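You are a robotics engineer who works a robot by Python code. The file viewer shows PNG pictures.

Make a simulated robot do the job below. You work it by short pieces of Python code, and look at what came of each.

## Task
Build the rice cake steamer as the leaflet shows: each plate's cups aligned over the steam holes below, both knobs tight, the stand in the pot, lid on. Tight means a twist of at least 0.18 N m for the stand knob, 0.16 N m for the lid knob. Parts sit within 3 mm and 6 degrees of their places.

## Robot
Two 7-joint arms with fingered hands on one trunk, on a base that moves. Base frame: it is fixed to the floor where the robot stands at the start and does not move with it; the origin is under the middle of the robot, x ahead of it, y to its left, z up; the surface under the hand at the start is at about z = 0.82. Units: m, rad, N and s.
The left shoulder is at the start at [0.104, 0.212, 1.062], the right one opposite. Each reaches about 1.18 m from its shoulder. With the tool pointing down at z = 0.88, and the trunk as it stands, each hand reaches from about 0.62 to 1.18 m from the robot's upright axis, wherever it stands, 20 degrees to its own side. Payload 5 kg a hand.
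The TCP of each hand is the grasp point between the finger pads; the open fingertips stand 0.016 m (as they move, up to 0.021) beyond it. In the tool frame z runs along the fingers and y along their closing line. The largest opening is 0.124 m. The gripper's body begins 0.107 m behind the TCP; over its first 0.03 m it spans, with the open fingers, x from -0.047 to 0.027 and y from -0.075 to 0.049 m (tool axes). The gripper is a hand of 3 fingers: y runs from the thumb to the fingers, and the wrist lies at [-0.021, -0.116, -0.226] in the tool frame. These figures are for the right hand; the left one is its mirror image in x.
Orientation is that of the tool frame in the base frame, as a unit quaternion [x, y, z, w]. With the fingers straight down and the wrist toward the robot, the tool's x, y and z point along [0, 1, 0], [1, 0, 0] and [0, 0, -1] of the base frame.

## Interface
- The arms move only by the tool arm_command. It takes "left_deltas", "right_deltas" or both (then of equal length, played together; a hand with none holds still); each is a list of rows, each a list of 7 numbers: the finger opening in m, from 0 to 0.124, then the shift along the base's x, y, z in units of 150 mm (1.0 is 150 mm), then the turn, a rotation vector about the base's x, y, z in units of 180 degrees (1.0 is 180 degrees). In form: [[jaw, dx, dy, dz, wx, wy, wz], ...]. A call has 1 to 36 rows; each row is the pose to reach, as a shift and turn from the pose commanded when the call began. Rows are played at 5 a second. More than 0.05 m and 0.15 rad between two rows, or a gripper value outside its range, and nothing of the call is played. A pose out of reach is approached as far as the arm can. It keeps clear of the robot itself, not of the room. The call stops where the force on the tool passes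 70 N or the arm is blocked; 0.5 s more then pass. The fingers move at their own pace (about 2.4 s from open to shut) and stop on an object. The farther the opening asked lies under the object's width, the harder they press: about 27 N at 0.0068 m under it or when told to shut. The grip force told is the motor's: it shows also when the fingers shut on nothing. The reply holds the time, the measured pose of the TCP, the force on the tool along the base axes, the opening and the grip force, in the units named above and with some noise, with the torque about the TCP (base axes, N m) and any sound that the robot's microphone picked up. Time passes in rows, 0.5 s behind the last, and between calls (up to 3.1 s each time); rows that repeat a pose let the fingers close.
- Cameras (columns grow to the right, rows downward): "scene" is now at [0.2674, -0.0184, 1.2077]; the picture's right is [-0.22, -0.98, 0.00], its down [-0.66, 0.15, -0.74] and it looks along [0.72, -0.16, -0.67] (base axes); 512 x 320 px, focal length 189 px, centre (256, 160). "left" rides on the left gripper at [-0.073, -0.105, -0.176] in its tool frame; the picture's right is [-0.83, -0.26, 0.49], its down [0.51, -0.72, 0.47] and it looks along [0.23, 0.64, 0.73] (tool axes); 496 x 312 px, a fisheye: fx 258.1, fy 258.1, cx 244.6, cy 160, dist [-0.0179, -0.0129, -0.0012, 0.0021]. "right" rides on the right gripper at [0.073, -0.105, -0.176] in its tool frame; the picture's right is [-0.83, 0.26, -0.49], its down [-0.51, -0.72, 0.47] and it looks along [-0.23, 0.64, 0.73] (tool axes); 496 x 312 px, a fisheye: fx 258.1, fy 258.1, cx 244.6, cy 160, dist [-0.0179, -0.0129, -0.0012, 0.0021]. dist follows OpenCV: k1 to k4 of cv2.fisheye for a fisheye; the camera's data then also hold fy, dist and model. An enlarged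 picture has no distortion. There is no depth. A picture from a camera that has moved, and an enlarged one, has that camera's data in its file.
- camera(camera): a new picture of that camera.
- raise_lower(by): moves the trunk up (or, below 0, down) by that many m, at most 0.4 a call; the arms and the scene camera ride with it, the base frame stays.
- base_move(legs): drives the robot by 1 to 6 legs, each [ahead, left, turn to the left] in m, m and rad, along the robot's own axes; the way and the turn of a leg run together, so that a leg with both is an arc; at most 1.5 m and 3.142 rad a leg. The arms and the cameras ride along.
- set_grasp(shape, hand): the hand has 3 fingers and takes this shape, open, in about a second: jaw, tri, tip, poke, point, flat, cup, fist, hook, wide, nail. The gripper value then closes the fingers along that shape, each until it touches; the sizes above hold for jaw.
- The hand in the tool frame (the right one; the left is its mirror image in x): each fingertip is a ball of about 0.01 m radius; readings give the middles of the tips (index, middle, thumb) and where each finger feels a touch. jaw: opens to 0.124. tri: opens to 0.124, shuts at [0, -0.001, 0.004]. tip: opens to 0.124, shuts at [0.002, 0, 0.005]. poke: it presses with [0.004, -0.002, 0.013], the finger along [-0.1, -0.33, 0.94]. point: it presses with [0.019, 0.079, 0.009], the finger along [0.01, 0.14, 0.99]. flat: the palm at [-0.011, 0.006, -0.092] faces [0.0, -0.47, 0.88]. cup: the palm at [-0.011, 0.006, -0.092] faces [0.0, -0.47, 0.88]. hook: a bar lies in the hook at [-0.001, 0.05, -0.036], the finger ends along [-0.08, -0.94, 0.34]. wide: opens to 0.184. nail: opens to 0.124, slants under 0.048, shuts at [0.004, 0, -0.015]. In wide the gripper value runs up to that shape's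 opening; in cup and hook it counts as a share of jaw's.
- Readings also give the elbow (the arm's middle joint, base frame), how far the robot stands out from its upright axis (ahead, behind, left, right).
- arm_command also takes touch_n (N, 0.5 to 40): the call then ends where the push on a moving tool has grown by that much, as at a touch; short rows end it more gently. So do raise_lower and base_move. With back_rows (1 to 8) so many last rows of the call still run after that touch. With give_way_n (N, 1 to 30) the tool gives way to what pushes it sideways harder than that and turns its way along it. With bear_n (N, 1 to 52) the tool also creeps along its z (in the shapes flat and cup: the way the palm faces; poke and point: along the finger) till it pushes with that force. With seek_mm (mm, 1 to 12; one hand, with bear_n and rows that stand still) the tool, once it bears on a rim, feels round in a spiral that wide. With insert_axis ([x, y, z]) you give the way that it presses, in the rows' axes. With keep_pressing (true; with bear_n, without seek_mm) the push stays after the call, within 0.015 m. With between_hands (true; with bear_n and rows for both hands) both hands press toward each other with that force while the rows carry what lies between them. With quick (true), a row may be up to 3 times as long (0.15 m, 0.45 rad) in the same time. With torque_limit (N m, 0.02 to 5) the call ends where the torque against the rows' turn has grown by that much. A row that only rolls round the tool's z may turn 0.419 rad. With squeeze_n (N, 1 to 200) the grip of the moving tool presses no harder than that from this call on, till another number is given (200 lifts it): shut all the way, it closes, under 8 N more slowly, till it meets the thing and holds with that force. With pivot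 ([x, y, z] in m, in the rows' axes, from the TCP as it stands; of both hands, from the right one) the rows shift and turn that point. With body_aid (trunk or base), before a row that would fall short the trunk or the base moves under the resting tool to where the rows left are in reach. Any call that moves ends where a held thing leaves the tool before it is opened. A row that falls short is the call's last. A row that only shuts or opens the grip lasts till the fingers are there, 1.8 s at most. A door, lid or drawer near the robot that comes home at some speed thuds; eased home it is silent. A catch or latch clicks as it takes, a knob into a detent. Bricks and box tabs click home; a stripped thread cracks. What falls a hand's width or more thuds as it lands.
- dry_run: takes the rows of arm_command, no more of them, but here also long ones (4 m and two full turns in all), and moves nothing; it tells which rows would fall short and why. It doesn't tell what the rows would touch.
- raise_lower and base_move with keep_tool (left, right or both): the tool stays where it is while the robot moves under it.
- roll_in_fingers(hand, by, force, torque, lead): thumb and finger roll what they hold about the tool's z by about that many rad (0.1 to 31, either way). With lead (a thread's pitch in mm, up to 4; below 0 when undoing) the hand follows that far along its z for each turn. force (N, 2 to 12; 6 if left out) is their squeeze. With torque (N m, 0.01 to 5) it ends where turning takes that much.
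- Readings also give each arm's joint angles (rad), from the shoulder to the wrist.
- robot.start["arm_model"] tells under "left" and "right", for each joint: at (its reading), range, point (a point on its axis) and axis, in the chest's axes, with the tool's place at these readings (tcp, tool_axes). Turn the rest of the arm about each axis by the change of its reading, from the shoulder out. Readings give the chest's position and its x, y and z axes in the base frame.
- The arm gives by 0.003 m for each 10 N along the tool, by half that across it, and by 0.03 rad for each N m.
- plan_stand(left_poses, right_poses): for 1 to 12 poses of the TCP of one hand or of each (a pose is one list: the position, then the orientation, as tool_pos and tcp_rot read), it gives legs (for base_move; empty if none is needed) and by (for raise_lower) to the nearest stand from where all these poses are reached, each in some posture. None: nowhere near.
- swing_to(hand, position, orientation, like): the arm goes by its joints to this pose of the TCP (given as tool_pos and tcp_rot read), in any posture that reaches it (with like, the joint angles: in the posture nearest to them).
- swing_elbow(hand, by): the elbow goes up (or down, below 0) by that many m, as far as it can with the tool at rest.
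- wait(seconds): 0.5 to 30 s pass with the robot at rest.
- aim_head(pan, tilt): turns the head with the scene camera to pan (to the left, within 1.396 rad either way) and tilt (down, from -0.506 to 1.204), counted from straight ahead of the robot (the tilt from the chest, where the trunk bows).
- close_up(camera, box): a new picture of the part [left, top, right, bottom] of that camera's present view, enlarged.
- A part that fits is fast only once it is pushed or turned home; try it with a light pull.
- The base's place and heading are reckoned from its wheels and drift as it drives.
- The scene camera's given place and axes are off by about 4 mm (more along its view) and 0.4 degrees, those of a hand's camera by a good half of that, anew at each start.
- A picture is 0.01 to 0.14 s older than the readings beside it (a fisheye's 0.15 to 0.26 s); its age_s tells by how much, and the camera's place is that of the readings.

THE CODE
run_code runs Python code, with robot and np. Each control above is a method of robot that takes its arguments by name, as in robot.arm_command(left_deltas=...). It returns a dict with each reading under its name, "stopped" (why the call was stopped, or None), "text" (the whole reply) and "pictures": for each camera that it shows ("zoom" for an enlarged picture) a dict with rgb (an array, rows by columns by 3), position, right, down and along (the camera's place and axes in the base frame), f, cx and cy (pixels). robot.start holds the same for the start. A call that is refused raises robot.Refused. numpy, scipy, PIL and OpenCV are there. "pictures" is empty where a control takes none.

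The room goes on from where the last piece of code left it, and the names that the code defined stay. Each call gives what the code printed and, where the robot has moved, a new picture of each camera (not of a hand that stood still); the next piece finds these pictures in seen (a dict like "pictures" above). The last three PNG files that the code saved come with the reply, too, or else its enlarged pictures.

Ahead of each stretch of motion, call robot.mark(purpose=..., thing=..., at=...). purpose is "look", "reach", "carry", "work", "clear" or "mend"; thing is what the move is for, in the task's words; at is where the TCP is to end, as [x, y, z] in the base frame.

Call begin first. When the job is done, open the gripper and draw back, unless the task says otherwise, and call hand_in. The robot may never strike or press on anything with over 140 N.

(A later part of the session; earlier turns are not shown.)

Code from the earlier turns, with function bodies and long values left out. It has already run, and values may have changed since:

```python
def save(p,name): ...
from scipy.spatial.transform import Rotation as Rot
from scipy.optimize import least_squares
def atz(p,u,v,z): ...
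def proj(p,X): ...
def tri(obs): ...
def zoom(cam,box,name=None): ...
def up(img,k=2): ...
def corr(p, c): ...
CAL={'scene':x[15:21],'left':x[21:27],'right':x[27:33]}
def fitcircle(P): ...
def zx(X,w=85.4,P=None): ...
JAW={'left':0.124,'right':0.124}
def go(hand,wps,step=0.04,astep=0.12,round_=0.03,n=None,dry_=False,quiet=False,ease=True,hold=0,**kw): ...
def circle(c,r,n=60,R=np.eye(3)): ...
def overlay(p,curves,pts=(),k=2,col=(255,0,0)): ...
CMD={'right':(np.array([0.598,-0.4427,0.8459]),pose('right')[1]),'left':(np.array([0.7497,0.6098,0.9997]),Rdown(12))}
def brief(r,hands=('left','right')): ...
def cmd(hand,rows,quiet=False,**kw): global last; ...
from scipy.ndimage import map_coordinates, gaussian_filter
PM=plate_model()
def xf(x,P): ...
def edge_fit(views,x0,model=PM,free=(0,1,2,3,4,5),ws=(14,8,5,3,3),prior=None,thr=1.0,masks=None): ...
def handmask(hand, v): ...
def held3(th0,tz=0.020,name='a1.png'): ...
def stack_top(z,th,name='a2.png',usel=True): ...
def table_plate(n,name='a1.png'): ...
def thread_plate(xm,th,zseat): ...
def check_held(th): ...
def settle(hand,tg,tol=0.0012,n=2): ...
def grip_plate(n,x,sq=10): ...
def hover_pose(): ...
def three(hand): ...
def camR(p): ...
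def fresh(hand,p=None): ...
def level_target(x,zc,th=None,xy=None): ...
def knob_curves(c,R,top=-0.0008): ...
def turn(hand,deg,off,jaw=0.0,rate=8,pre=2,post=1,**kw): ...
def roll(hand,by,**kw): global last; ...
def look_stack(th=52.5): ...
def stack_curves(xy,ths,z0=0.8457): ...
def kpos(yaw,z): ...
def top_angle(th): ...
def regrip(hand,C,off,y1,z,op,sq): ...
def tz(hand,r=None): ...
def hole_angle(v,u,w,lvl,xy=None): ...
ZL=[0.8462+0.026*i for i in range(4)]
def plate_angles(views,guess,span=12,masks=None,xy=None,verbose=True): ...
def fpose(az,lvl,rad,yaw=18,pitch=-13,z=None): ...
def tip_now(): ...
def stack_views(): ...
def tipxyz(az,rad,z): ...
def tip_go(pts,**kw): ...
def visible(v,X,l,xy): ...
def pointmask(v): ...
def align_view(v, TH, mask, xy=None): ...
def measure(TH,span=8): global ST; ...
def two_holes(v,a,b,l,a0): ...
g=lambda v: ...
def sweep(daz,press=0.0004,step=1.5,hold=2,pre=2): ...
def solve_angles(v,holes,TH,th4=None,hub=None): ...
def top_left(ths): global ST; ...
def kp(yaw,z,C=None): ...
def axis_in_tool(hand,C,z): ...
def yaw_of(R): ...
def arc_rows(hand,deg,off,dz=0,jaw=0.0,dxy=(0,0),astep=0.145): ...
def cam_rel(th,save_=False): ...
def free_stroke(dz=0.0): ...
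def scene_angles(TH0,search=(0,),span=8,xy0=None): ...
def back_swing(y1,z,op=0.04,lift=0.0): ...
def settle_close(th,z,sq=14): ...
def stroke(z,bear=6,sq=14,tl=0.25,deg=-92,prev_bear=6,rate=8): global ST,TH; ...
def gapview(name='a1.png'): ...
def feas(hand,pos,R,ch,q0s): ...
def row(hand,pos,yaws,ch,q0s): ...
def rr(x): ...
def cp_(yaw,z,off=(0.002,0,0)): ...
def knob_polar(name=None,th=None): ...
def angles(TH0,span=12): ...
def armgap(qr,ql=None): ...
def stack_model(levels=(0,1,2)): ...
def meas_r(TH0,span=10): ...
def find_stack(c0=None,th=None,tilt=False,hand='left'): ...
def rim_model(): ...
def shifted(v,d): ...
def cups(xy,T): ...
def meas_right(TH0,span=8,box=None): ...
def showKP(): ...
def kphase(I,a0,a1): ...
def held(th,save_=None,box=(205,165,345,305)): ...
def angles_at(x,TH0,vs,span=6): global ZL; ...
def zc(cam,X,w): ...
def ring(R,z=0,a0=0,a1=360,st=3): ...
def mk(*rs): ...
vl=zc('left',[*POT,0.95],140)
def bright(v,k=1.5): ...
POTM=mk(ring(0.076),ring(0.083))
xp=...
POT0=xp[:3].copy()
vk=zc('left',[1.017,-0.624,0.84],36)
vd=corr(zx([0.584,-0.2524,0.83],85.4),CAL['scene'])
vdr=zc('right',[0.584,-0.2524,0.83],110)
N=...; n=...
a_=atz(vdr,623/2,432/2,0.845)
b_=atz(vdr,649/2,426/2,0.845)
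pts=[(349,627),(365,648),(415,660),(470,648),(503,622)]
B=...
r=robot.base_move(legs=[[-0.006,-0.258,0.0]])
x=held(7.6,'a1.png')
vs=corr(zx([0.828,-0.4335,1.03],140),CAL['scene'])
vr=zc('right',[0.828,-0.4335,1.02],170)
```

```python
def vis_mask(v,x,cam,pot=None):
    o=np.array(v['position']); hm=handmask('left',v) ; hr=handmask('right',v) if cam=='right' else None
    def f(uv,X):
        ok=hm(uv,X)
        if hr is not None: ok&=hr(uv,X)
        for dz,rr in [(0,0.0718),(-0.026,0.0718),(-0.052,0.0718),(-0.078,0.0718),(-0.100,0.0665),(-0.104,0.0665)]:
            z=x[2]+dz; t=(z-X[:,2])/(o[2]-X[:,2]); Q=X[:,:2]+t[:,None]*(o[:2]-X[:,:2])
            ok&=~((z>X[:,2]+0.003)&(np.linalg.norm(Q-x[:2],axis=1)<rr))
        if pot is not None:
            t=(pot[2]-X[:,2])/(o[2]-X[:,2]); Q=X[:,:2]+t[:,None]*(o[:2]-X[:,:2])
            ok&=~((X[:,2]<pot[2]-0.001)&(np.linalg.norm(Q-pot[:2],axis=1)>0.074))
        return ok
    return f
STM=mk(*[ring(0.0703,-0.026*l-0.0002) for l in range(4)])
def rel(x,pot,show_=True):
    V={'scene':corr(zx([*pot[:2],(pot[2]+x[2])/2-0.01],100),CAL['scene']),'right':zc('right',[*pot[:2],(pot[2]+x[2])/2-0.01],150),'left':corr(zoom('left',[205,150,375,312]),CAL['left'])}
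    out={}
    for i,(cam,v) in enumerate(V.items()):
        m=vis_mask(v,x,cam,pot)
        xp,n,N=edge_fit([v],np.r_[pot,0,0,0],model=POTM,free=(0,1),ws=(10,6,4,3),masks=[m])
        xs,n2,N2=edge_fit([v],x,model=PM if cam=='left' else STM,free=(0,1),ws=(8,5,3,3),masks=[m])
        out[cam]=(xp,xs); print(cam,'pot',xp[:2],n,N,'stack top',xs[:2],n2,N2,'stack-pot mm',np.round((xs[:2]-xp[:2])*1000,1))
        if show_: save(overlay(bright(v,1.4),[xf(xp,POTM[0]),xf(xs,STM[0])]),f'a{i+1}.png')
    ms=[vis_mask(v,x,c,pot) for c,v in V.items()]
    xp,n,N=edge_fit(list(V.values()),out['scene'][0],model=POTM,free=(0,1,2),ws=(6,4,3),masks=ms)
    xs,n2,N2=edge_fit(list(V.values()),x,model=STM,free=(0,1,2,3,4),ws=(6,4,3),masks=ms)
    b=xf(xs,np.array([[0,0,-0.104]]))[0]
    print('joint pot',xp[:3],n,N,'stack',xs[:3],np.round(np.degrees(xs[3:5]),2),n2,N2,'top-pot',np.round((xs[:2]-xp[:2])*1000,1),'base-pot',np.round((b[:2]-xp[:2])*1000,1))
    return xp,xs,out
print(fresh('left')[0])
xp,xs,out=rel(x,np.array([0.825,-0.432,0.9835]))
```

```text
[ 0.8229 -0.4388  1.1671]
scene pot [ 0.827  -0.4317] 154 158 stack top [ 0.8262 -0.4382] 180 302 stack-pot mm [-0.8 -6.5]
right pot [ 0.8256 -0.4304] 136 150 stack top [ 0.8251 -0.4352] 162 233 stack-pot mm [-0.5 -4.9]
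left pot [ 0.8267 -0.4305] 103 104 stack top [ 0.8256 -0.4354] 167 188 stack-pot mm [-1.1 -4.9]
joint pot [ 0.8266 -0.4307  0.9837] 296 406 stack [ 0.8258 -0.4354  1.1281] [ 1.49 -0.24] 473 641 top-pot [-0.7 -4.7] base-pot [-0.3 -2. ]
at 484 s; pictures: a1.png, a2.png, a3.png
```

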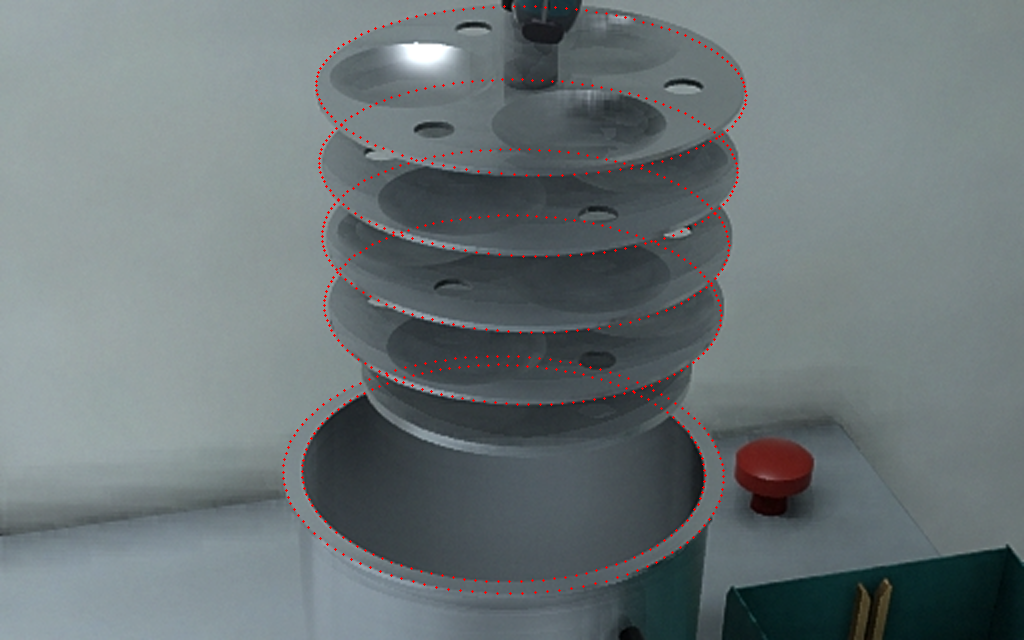

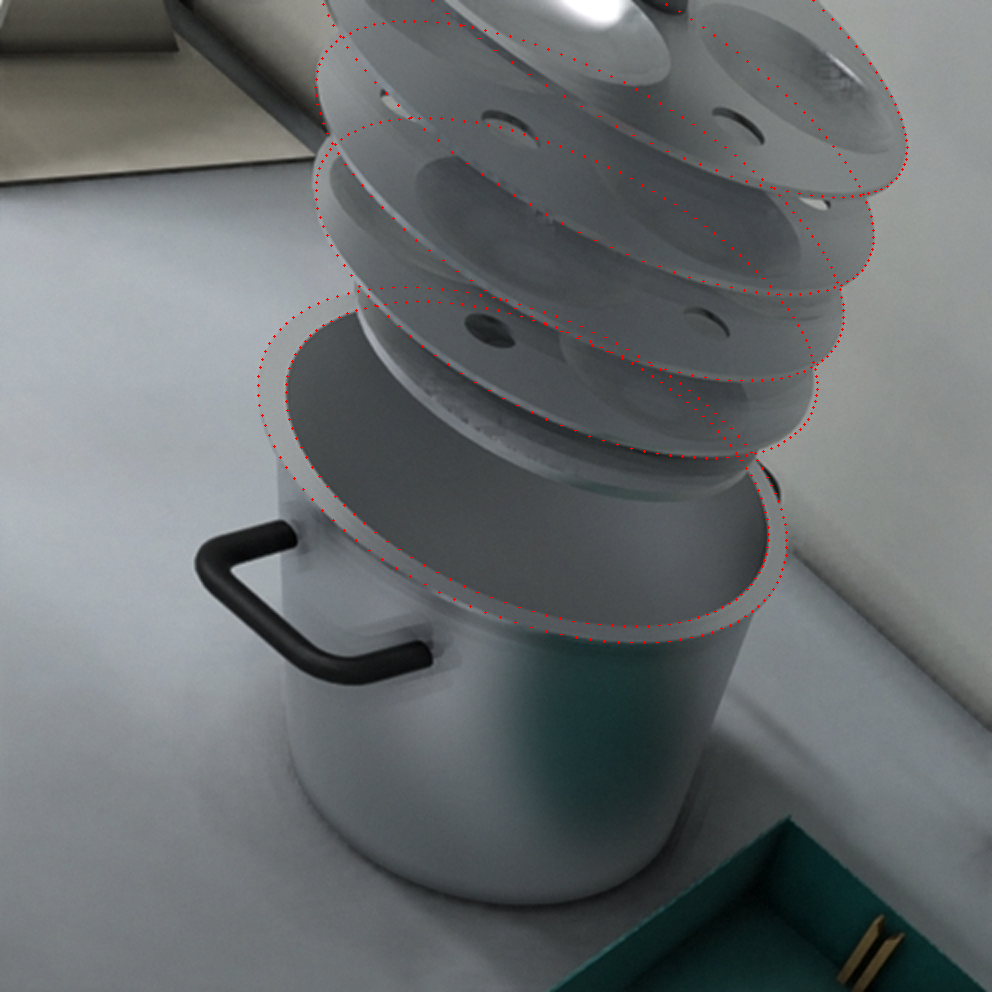

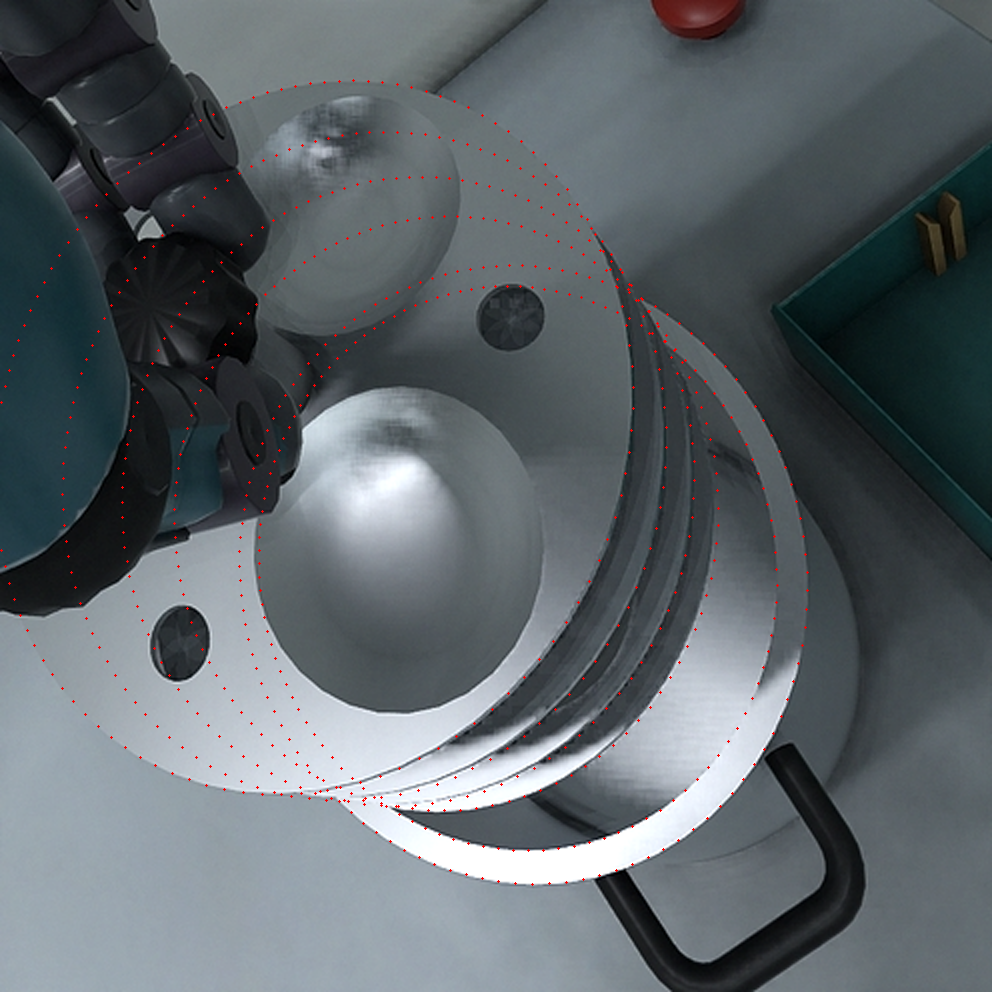

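```python
p0=CMD['left'][0].copy()
robot.mark(purpose='carry',thing='stand',at=[0.8235,-0.4345,0.967])
r=go('left',[(p0+[0.0006,0.0044,-0.02],None,0.0),(p0+[0.0006,0.0044,-0.055],None,0.0)],step=0.014,round_=0.005,hold=1)
x=held(8.6)
xp,xs,out=rel(x,xp[:3])
```

```text
t 485.4 stopped: None
left [ 0.8236 -0.4358  1.1111] err [ 0.1 -1.4 -1. ] yaw/tilts [-9.8 -1.1  0.2] F [0.7, 0.3, -4.6] T [-0.04, 0.01, 0.05] w 0.0195 g 26.8
   tips [[-0.0089, 0.0172, 0.0041], [0.0162, 0.0182, 0.0045], [-0.0005, -0.0199, 0.0028]] q [2.187, 0.197, -1.471, 1.445, -2.066, 1.4, -2.039] elbow [0.5397, 0.0095, 1.2719]
  > left_touch: [[-0.0049, 0.0127, 0.0037], [0.0116, 0.0143, 0.0038], [-0.0003, -0.011, 0.0032]]
  > left joints allow a turn about the tool's z of: [0.698, -1.745]
top plate [ 0.8248 -0.4314  1.0731] tilt [-0.06 -0.05] angle 8.1 139 174 knob in tool [3.3 2.2 1.1] base [ 0.8248 -0.4315  0.9691]
scene pot [ 0.8268 -0.4316] 118 140 stack top [ 0.8258 -0.4329] 270 311 stack-pot mm [-1.  -1.3]
right pot [ 0.8255 -0.4309] 116 138 stack top [ 0.8245 -0.4323] 230 281 stack-pot mm [-1.  -1.4]
left pot [ 0.8256 -0.4302] 108 108 stack top [ 0.8247 -0.4314] 161 189 stack-pot mm [-0.9 -1.2]
joint pot [ 0.8256 -0.4306  0.9839] 291 387 stack [ 0.8249 -0.4322  1.0733] [0.41 0.01] 535 764 top-pot [-0.8 -1.5] base-pot [-0.8 -0.8]
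at 486 s; pictures: scene, left, a1.png, a2.png, a3.png
```

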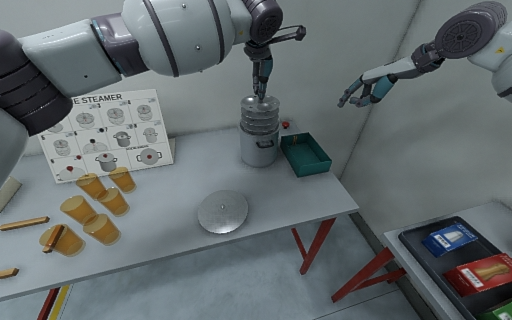

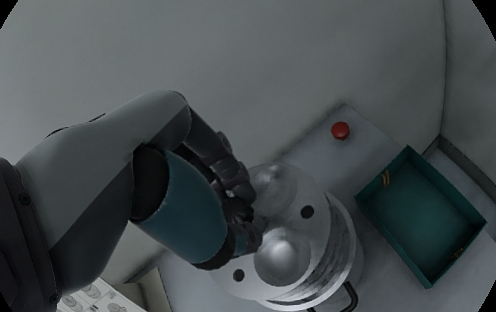

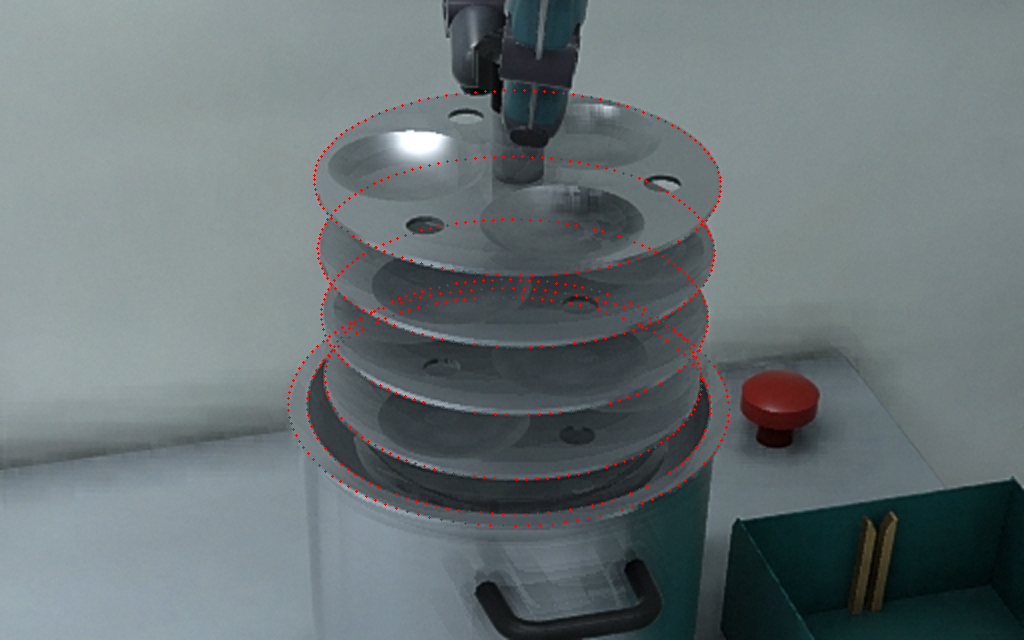

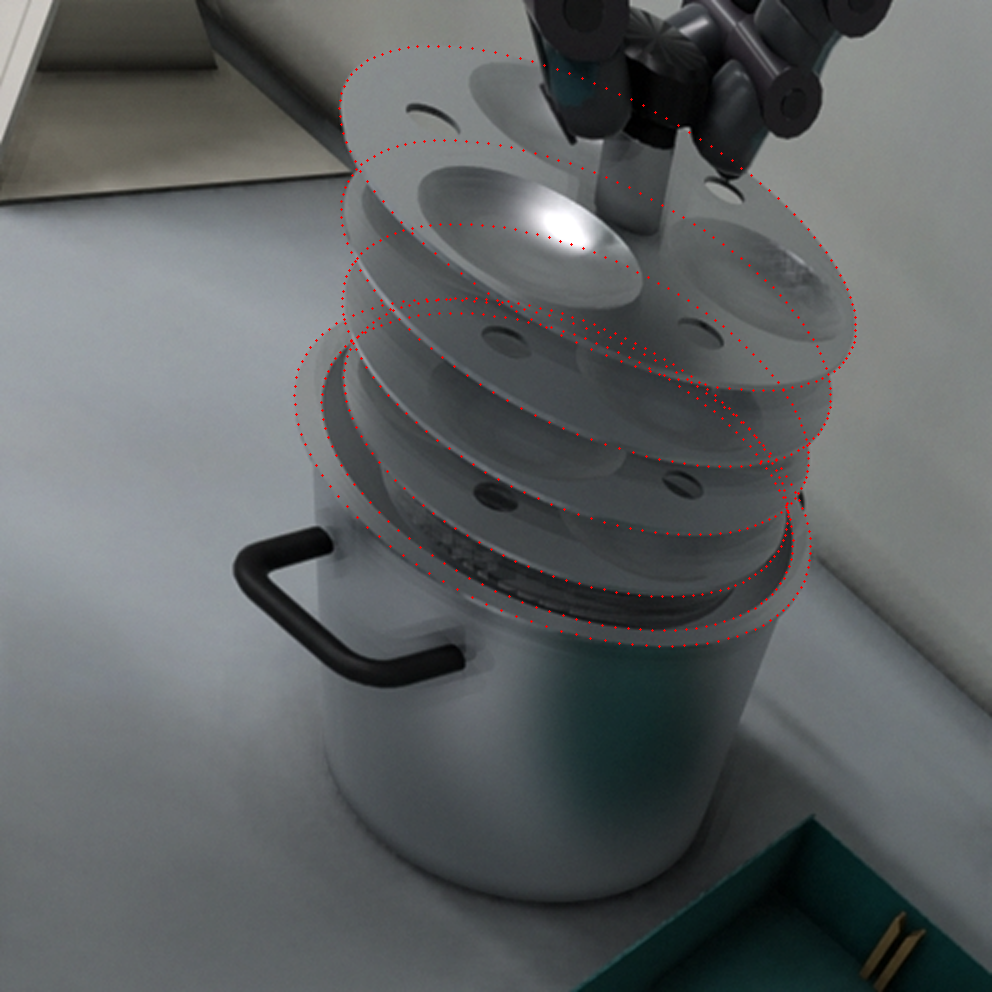

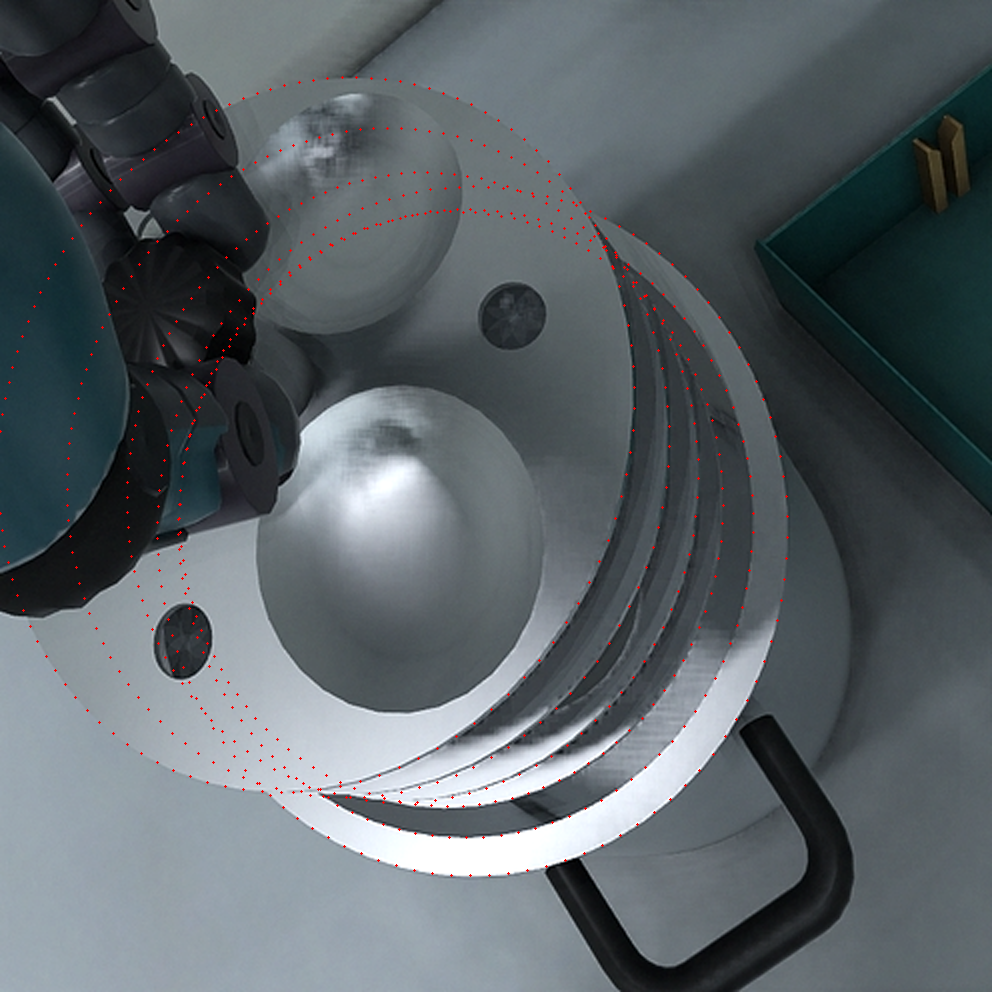

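```python
def steps_two(xs,out):
    global ZL
    keep=list(ZL); ZL[:]=[xs[2]-0.026*(3-l) for l in range(4)]; t4=8.1
    try:
        for cam,v in [('scene',corr(zx([*xs[:2],xs[2]-0.04],70),CAL['scene'])),('right',zc('right',[*xs[:2],xs[2]-0.04],115))]:
            T=plate_angles([v],[t4+65,t4+7,t4+63,t4],span=7,xy=out[cam][1][:2],masks=[handmask('left',v)],verbose=False); print(cam,np.round(T,1),np.round(np.diff(T)%120,1))
    finally: ZL[:]=keep
steps_two(xs,out)
p0=CMD['left'][0].copy()
r=go('left',[(p0+[0.0009,0.0011,-0.008],None,0.0),(p0+[0.0009,0.0011,-0.135],None,0.0)],step=0.014,round_=0.003,hold=1)
def rel_in(pot,th=8.1,name='a1.png'):
    pl,Rl=fresh('left'); v=corr(zoom('left',[175,130,375,312]),CAL['left']); m=handmask('left',v)
    xp,n,N=edge_fit([v],np.r_[pot,0,0,0],model=POTM,free=(0,1,2),ws=(10,6,4,3),masks=[m])
    def mm(uv,X):
        o=np.array(v['position']); t=(xp[2]-X[:,2])/(o[2]-X[:,2]); Q=X[:,:2]+t[:,None]*(o[:2]-X[:,:2]); return m(uv,X)&(np.linalg.norm(Q-xp[:2],axis=1)<0.0745)
    z0=max(pl[2]-0.039,0.9272) if JAW['left']==0 else 0.9272
    xs,n2,N2=edge_fit([v],np.r_[pot[:2],z0,0,0,np.radians(th)],free=(0,1,2,5),masks=[mm])
    print('pot',xp[:3],n,N,'top plate',xs[:3],round(np.degrees(xs[5]),1),n2,N2,'stack-pot mm',np.round((xs[:3]-xp[:3])*1000,1))
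    save(overlay(bright(v,1.5),[xf(xp,POTM[0]),xf(xs,PM[0])]),name); return xp,xs
xp,xs=rel_in(xp[:3])
```

```text
scene [73.8 14.1 71.8  7.8] [60.3 57.7 56. ]
right [73.1 16.1 70.1  7.8] [63.  54.  57.8]
t 488.9 stopped: None
left [ 0.825  -0.4353  0.9775] err [ 0.6 -2.   0.4] yaw/tilts [-9.8 -1.1  0.2] F [-0.4, 0.8, -5.8] T [-0.01, 0.01, -0.01] w 0.0195 g 27.0
   tips [[-0.0089, 0.0172, 0.0041], [0.0162, 0.0182, 0.0045], [-0.0005, -0.0199, 0.0028]] q [2.051, 0.209, -1.571, 1.475, -2.206, 1.286, -1.953] elbow [0.5431, 0.0146, 1.2038]
  > left_touch: [[-0.0051, 0.0137, 0.0039], [0.0117, 0.0149, 0.0037], [-0.0003, -0.0119, 0.0031]]
  > left joints allow a turn about the tool's z of: [0.698, -1.92]
pot [ 0.8278 -0.4308  0.9836] 124 128 top plate [ 0.8285 -0.4314  0.9382] 8.3 120 136 stack-pot mm [  0.7  -0.6 -45.4]
at 489 s; pictures: scene, left, a1.png
```

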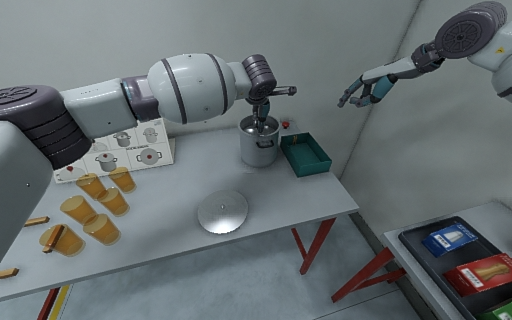

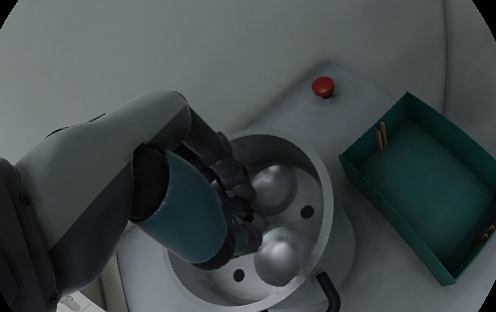

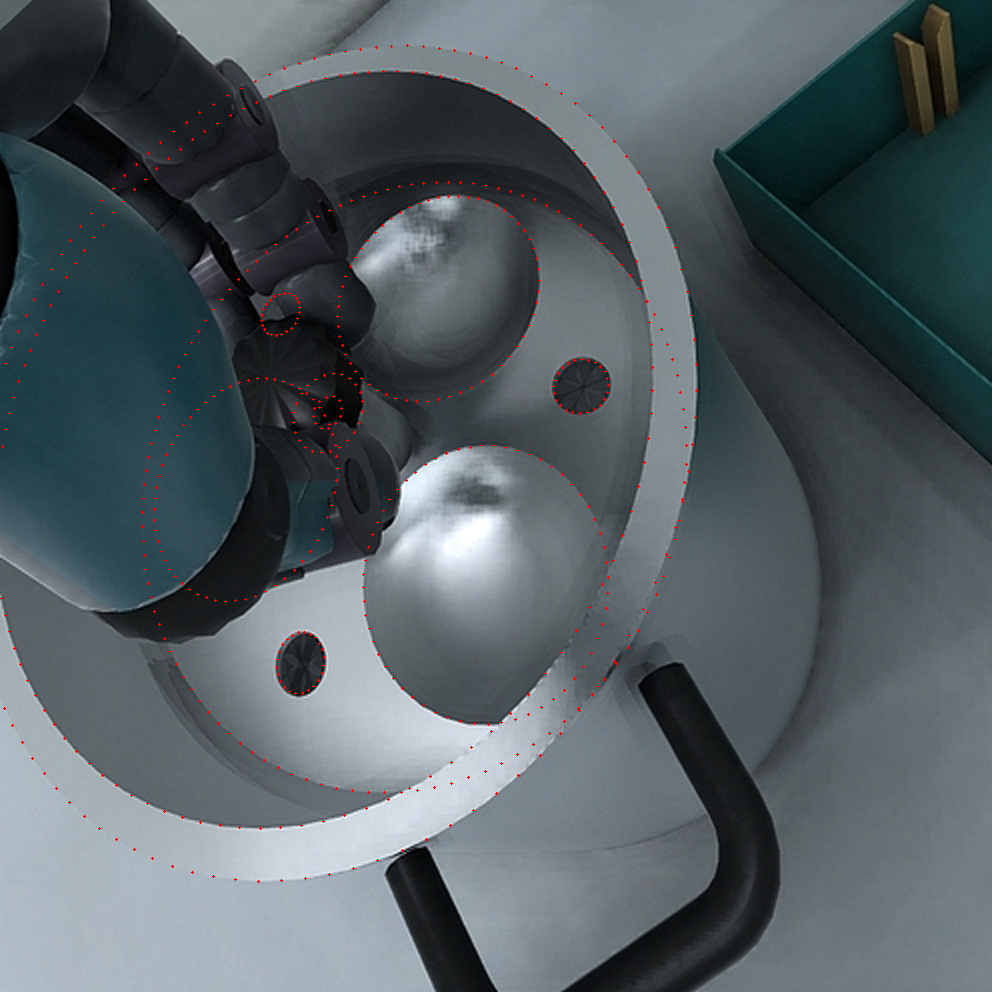

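```python
P_,T_,tag=PM; print([(t,int((tag==t).sum()),np.round(P_[tag==t][:,2].mean(),4),np.round(np.linalg.norm(P_[tag==t][:,:2],axis=1).mean(),4)) for t in range(5)])
def full_fit(v,x0,T0,cam,ws=(4,3,2.5,2),name=None):
    sel=(tag==1)|(tag==2); Pp=P_[sel]; Tp=T_[sel]
    # denser
    rimP,rimT=ring(0.0703,0,st=4)
    y=np.r_[x0[:5],np.radians(T0)]
    def pts(y,P): return [xf(np.r_[y[:5],0],(Rot.from_rotvec([0,0,y[5+l]]).apply(P))+[0,0,-0.026*(3-l)]) for l in range(4)]
    g=gaussian_filter(np.log(v['rgb'].astype(float).mean(2)+8),0.8); o=np.array(v['position']); hm=handmask('left',v)
    PP=np.vstack([Pp,rimP]); TT=np.vstack([Tp,rimT]); isrim=np.r_[np.zeros(len(Pp),bool),np.ones(len(rimP),bool)]
    for w in ws:
        X=pts(y,PP); X2=pts(y,PP+TT*1e-4); D_=[]
        for l in range(4):
            Xl=X[l]; ok=np.ones(len(Xl),bool); c=xf(np.r_[y[:5],0],np.array([[0,0,-0.026*(3-l)]]))[0]
            for m in range(l+1,4):
                cm=xf(np.r_[y[:5],0],np.array([[0,0,-0.026*(3-m)]]))[0]
                for dz,rr in [(0,0.072),(-0.003,0.072),(-0.008,0.060)]:
                    t=(cm[2]+dz-Xl[:,2])/(o[2]-Xl[:,2]); Q=Xl[:,:2]+t[:,None]*(o[:2]-Xl[:,:2]); ok&=np.linalg.norm(Q-cm[:2],axis=1)>rr
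            dv=(o-c)[:2]/np.linalg.norm((o-c)[:2]); front=((Xl[:,:2]-c[:2])@dv)/0.07
            ok&=~(isrim&(front>0.25))
            uv=proj(v,Xl); t=proj(v,X2[l])-uv; t/=np.linalg.norm(t,axis=1)[:,None]; nr=np.c_[-t[:,1],t[:,0]]
            s=np.arange(-w,w+.01,0.25); Q=uv[:,None]+s[None,:,None]*nr[:,None]
            I=map_coordinates(g,[Q[...,1]-.5,Q[...,0]-.5],order=1,mode='nearest'); D=np.abs(np.gradient(I,0.25,axis=1)); k=(D*np.exp(-0.5*(s/w)**2)).argmax(1)
            ok&=(D[np.arange(len(k)),k]>0.012)&(k>0)&(k<len(s)-1)&hm(uv,Xl)&(uv[:,0]>3)&(uv[:,1]>3)&(uv[:,0]<g.shape[1]-3)&(uv[:,1]<g.shape[0]-3)
            D_.append((ok,(uv+s[k][:,None]*nr)[ok],nr[ok]))
        def rr(y):
            X=pts(y,PP); return np.concatenate([((proj(v,X[l][D_[l][0]])-D_[l][1])*D_[l][2]).sum(1) for l in range(4)])
        sol=least_squares(rr,y,loss='cauchy',f_scale=0.5,x_scale=[.001]*3+[.02]*6); y=sol.x
    T=np.degrees(y[5:]); print(cam,y[:3],np.round(np.degrees(y[3:5]),2),np.round(T,1),'steps',np.round(np.diff(T)%120,1),[int(d[0].sum()) for d in D_],round(float((np.abs(sol.fun)<0.7).mean()),2))
    if name: X=pts(y,PP); save(overlay(bright(v,1.5),[X[l][D_[l][0]] for l in range(4)]),name)
    return y
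for T0 in ([74,15,72,8.5],[73,16.5,70.5,8.5]):
    y1=full_fit(vr,np.r_[0.8251,-0.4352,1.128,np.radians(0.8),0],T0,'right',name='a1.png')
    y2=full_fit(vs,np.r_[0.8262,-0.4382,1.128,np.radians(0.8),0],T0,'scene',name='a2.png')
vh=corr(zoom('left',[225,195,325,295]),CAL['left']); save(up((np.clip(vh['rgb']/110,0,1)**0.8*255).astype(np.uint8)),'a3.png')
```

```text
[(0, 120, np.float64(0.0), np.float64(0.0703)), (1, 72, np.float64(0.0), np.float64(0.0502)), (2, 180, np.float64(0.0), np.float64(0.044)), (3, 24, np.float64(0.0243), np.float64(0.0088)), (4, 12, np.float64(0.0243), np.float64(0.0036))]
right [ 0.8266 -0.4343  1.1284] [1.12 0.22] [74.3 16.2 72.4  8.8] steps [61.9 56.3 56.3] [46, 70, 53, 160] 0.83
scene [ 0.8294 -0.4386  1.1281] [-1.03  0.57] [73.1 15.4 72.   8.8] steps [62.3 56.6 56.9] [48, 38, 49, 94] 0.8
right [ 0.8267 -0.4342  1.1283] [1.11 0.21] [74.2 16.2 72.4  8.8] steps [61.9 56.2 56.4] [45, 69, 52, 159] 0.84
scene [ 0.8294 -0.4386  1.1281] [-1.03  0.63] [73.1 15.4 72.1  8.9] steps [62.4 56.7 56.7] [48, 38, 50, 96] 0.79
at 489 s; pictures: a1.png, a2.png, a3.png
```

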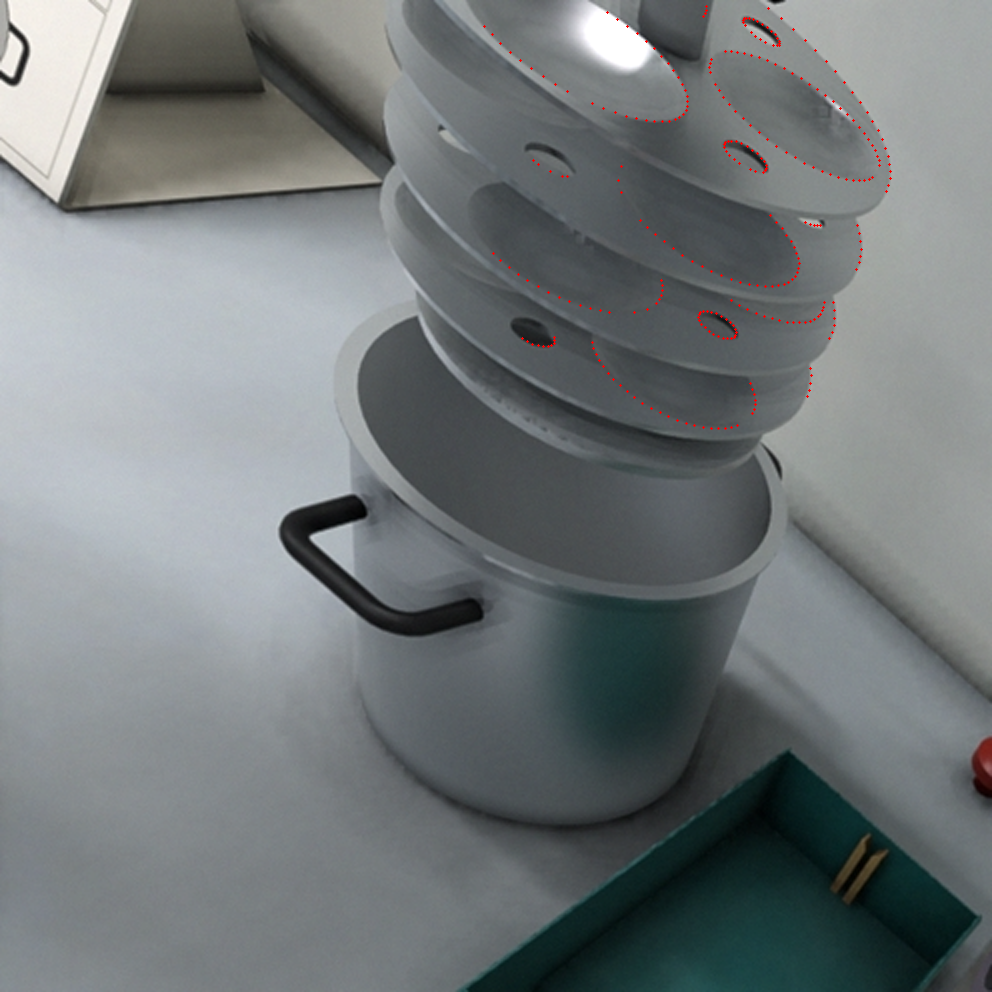

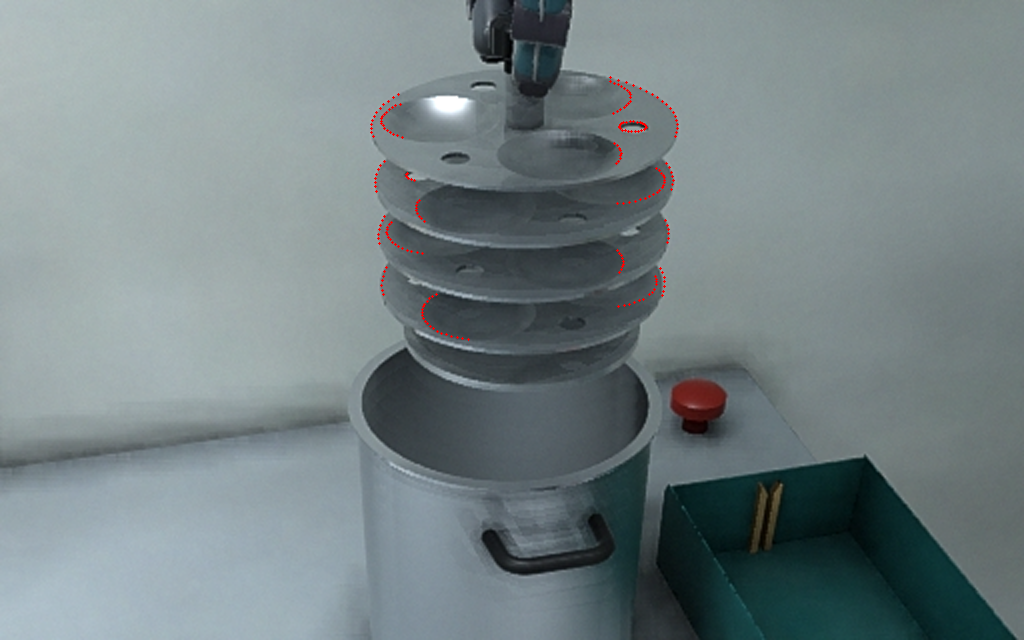

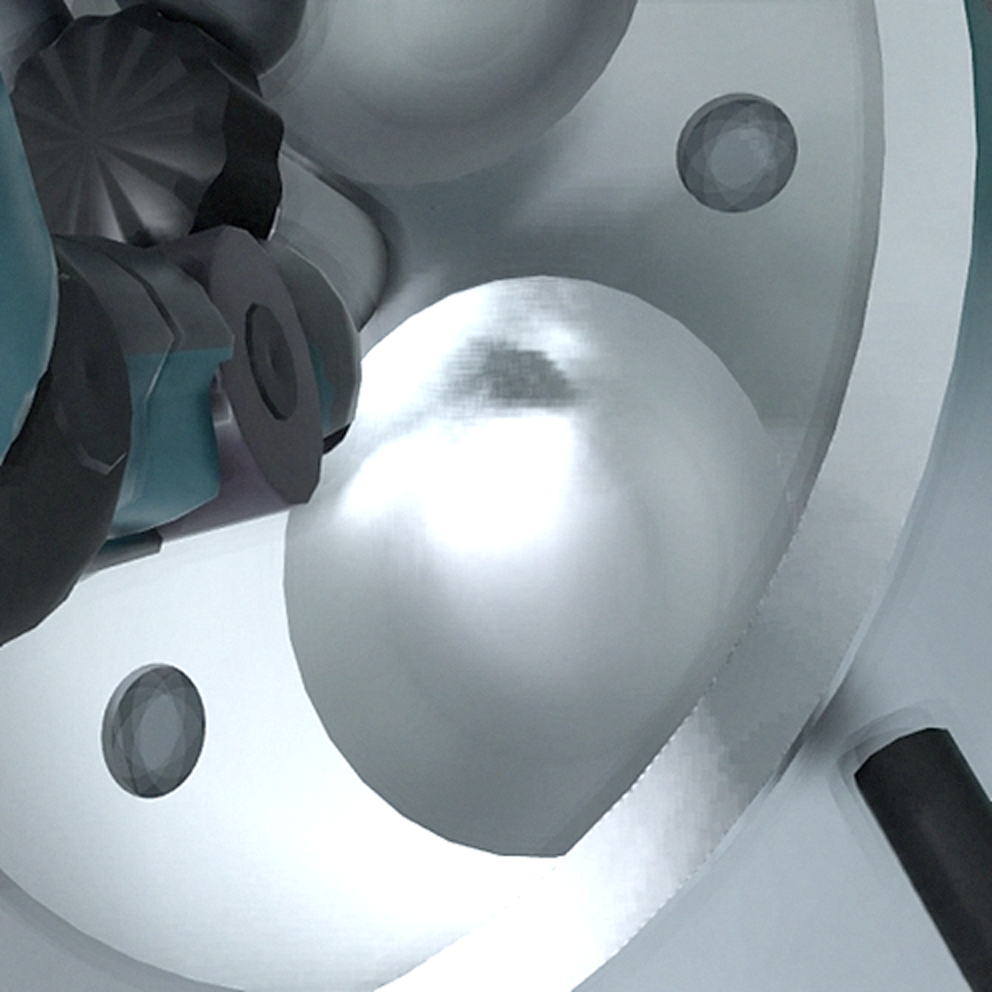

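```python
p0=CMD['left'][0].copy()
rows=[[0.0,-0.0005/0.15,0.0005/0.15,float(-d/0.15),0,0,0] for d in (0.003,0.006,0.008,0.0095,0.011,0.0125,0.014,0.0155)]
r=cmd('left',rows,touch_n=4.5)
xp,xs=rel_in(xp[:3])
```

```text
t 491.6 stopped: stopped in row 8 (left hand): the force on the tool changed by as much as was asked; the commanded pose now lies on the row's line, as far along as the tool got
left [ 0.8245 -0.4358  0.9666] err [0. 0. 0.] yaw/tilts [-9.8 -1.1  0.2] F [-1.2, 0.1, -4.2] T [-0.04, 0.0, 0.01] w 0.0195 g 26.9
   tips [[-0.0089, 0.0172, 0.0041], [0.0162, 0.0182, 0.0045], [-0.0005, -0.0199, 0.0028]] q [2.039, 0.209, -1.58, 1.475, -2.218, 1.276, -1.946] elbow [0.5437, 0.0181, 1.1974]
  > left_touch: [[-0.0048, 0.0136, 0.0039], [0.011, 0.0135, 0.0043], [0.0001, -0.0115, 0.003]]
  > left joints allow a turn about the tool's z of: [0.698, -1.92]
  > stopped in row 8 (left hand): the force on the tool changed by as much as was asked; the commanded pose now lies on the row's line, as far along as the tool got
pot [ 0.8268 -0.432   0.9829] 118 123 top plate [ 0.8274 -0.4323  0.9259] 8.1 105 129 stack-pot mm [  0.5  -0.3 -56.9]
at 492 s; pictures: scene, left, a1.png
```

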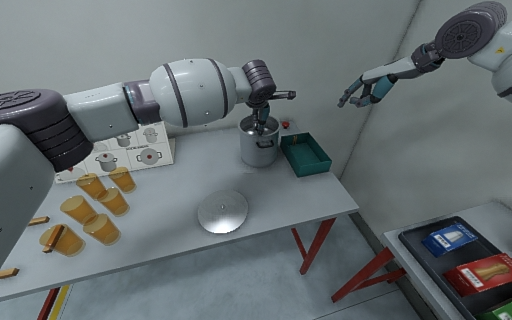

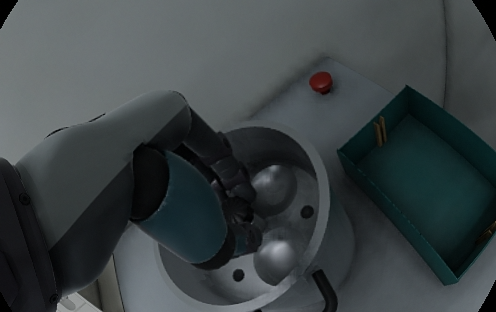

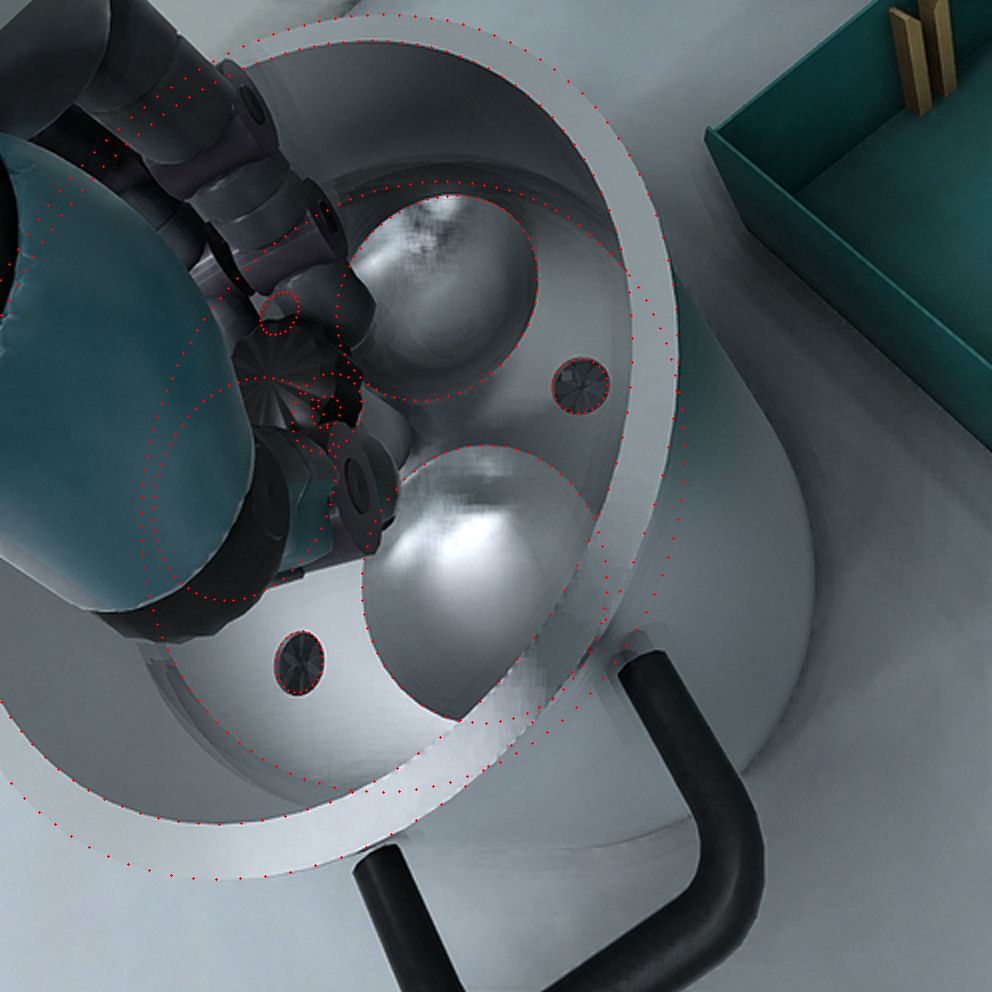

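```python
robot.mark(purpose='clear',thing='stand',at=[0.8245,-0.4358,1.02])
dz=-0.0013/0.15
rows=[[0.0,0,0,dz,0,0,0],[0.0,0,0,dz,0,0,0],[0.044,0,0,dz,0,0,0]]+[[0.044,0,0,z/0.15,0,0,0] for z in (0.004,0.016,0.034,0.048,0.054)]
r=cmd('left',rows)
xp,xs=rel_in(xp[:3])
vs=corr(zx([0.7,-0.35,0.88],200),CAL['scene']); save(up(vs['rgb']),'a2.png')
vd=corr(zx([0.58,-0.25,0.83],100),CAL['scene'])
x,n,N=edge_fit([vd],np.r_[0.581,-0.25,0.8283,0,0,0],model=mk(ring(0.083)),free=(0,1),ws=(12,8,5,3,2)); print('lid',x[:3],n,N); LID=x[:3].copy()
save(overlay(vd,[circle(LID,0.083),np.c_[np.full(40,0.49),np.linspace(-0.4,-0.1,40),np.full(40,0.82)]]),'a3.png')
```

```text
t 495.1 stopped: None
left [ 0.8233 -0.4358  1.0207] err [-1.2  0.   0.1] yaw/tilts [-9.8 -1.1  0.2] F [-0.3, -0.1, -0.7] T [0.01, 0.01, 0.02] w 0.045 g 0.1
   tips [[-0.0078, 0.0319, 0.0053], [0.0153, 0.0311, 0.0046], [-0.0001, -0.0329, 0.0025]] q [2.096, 0.208, -1.543, 1.473, -2.159, 1.319, -1.977] elbow [0.5452, 0.015, 1.2282]
  > left joints allow a turn about the tool's z of: [0.698, -1.92]
pot [ 0.8265 -0.4309  0.9836] 143 143 top plate [ 0.8266 -0.431   0.9267] 8.2 205 254 stack-pot mm [  0.1  -0.1 -56.9]
lid [ 0.5813 -0.251   0.8283] 113 113
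at 495 s; pictures: scene, left, a1.png, a2.png, a3.png
```

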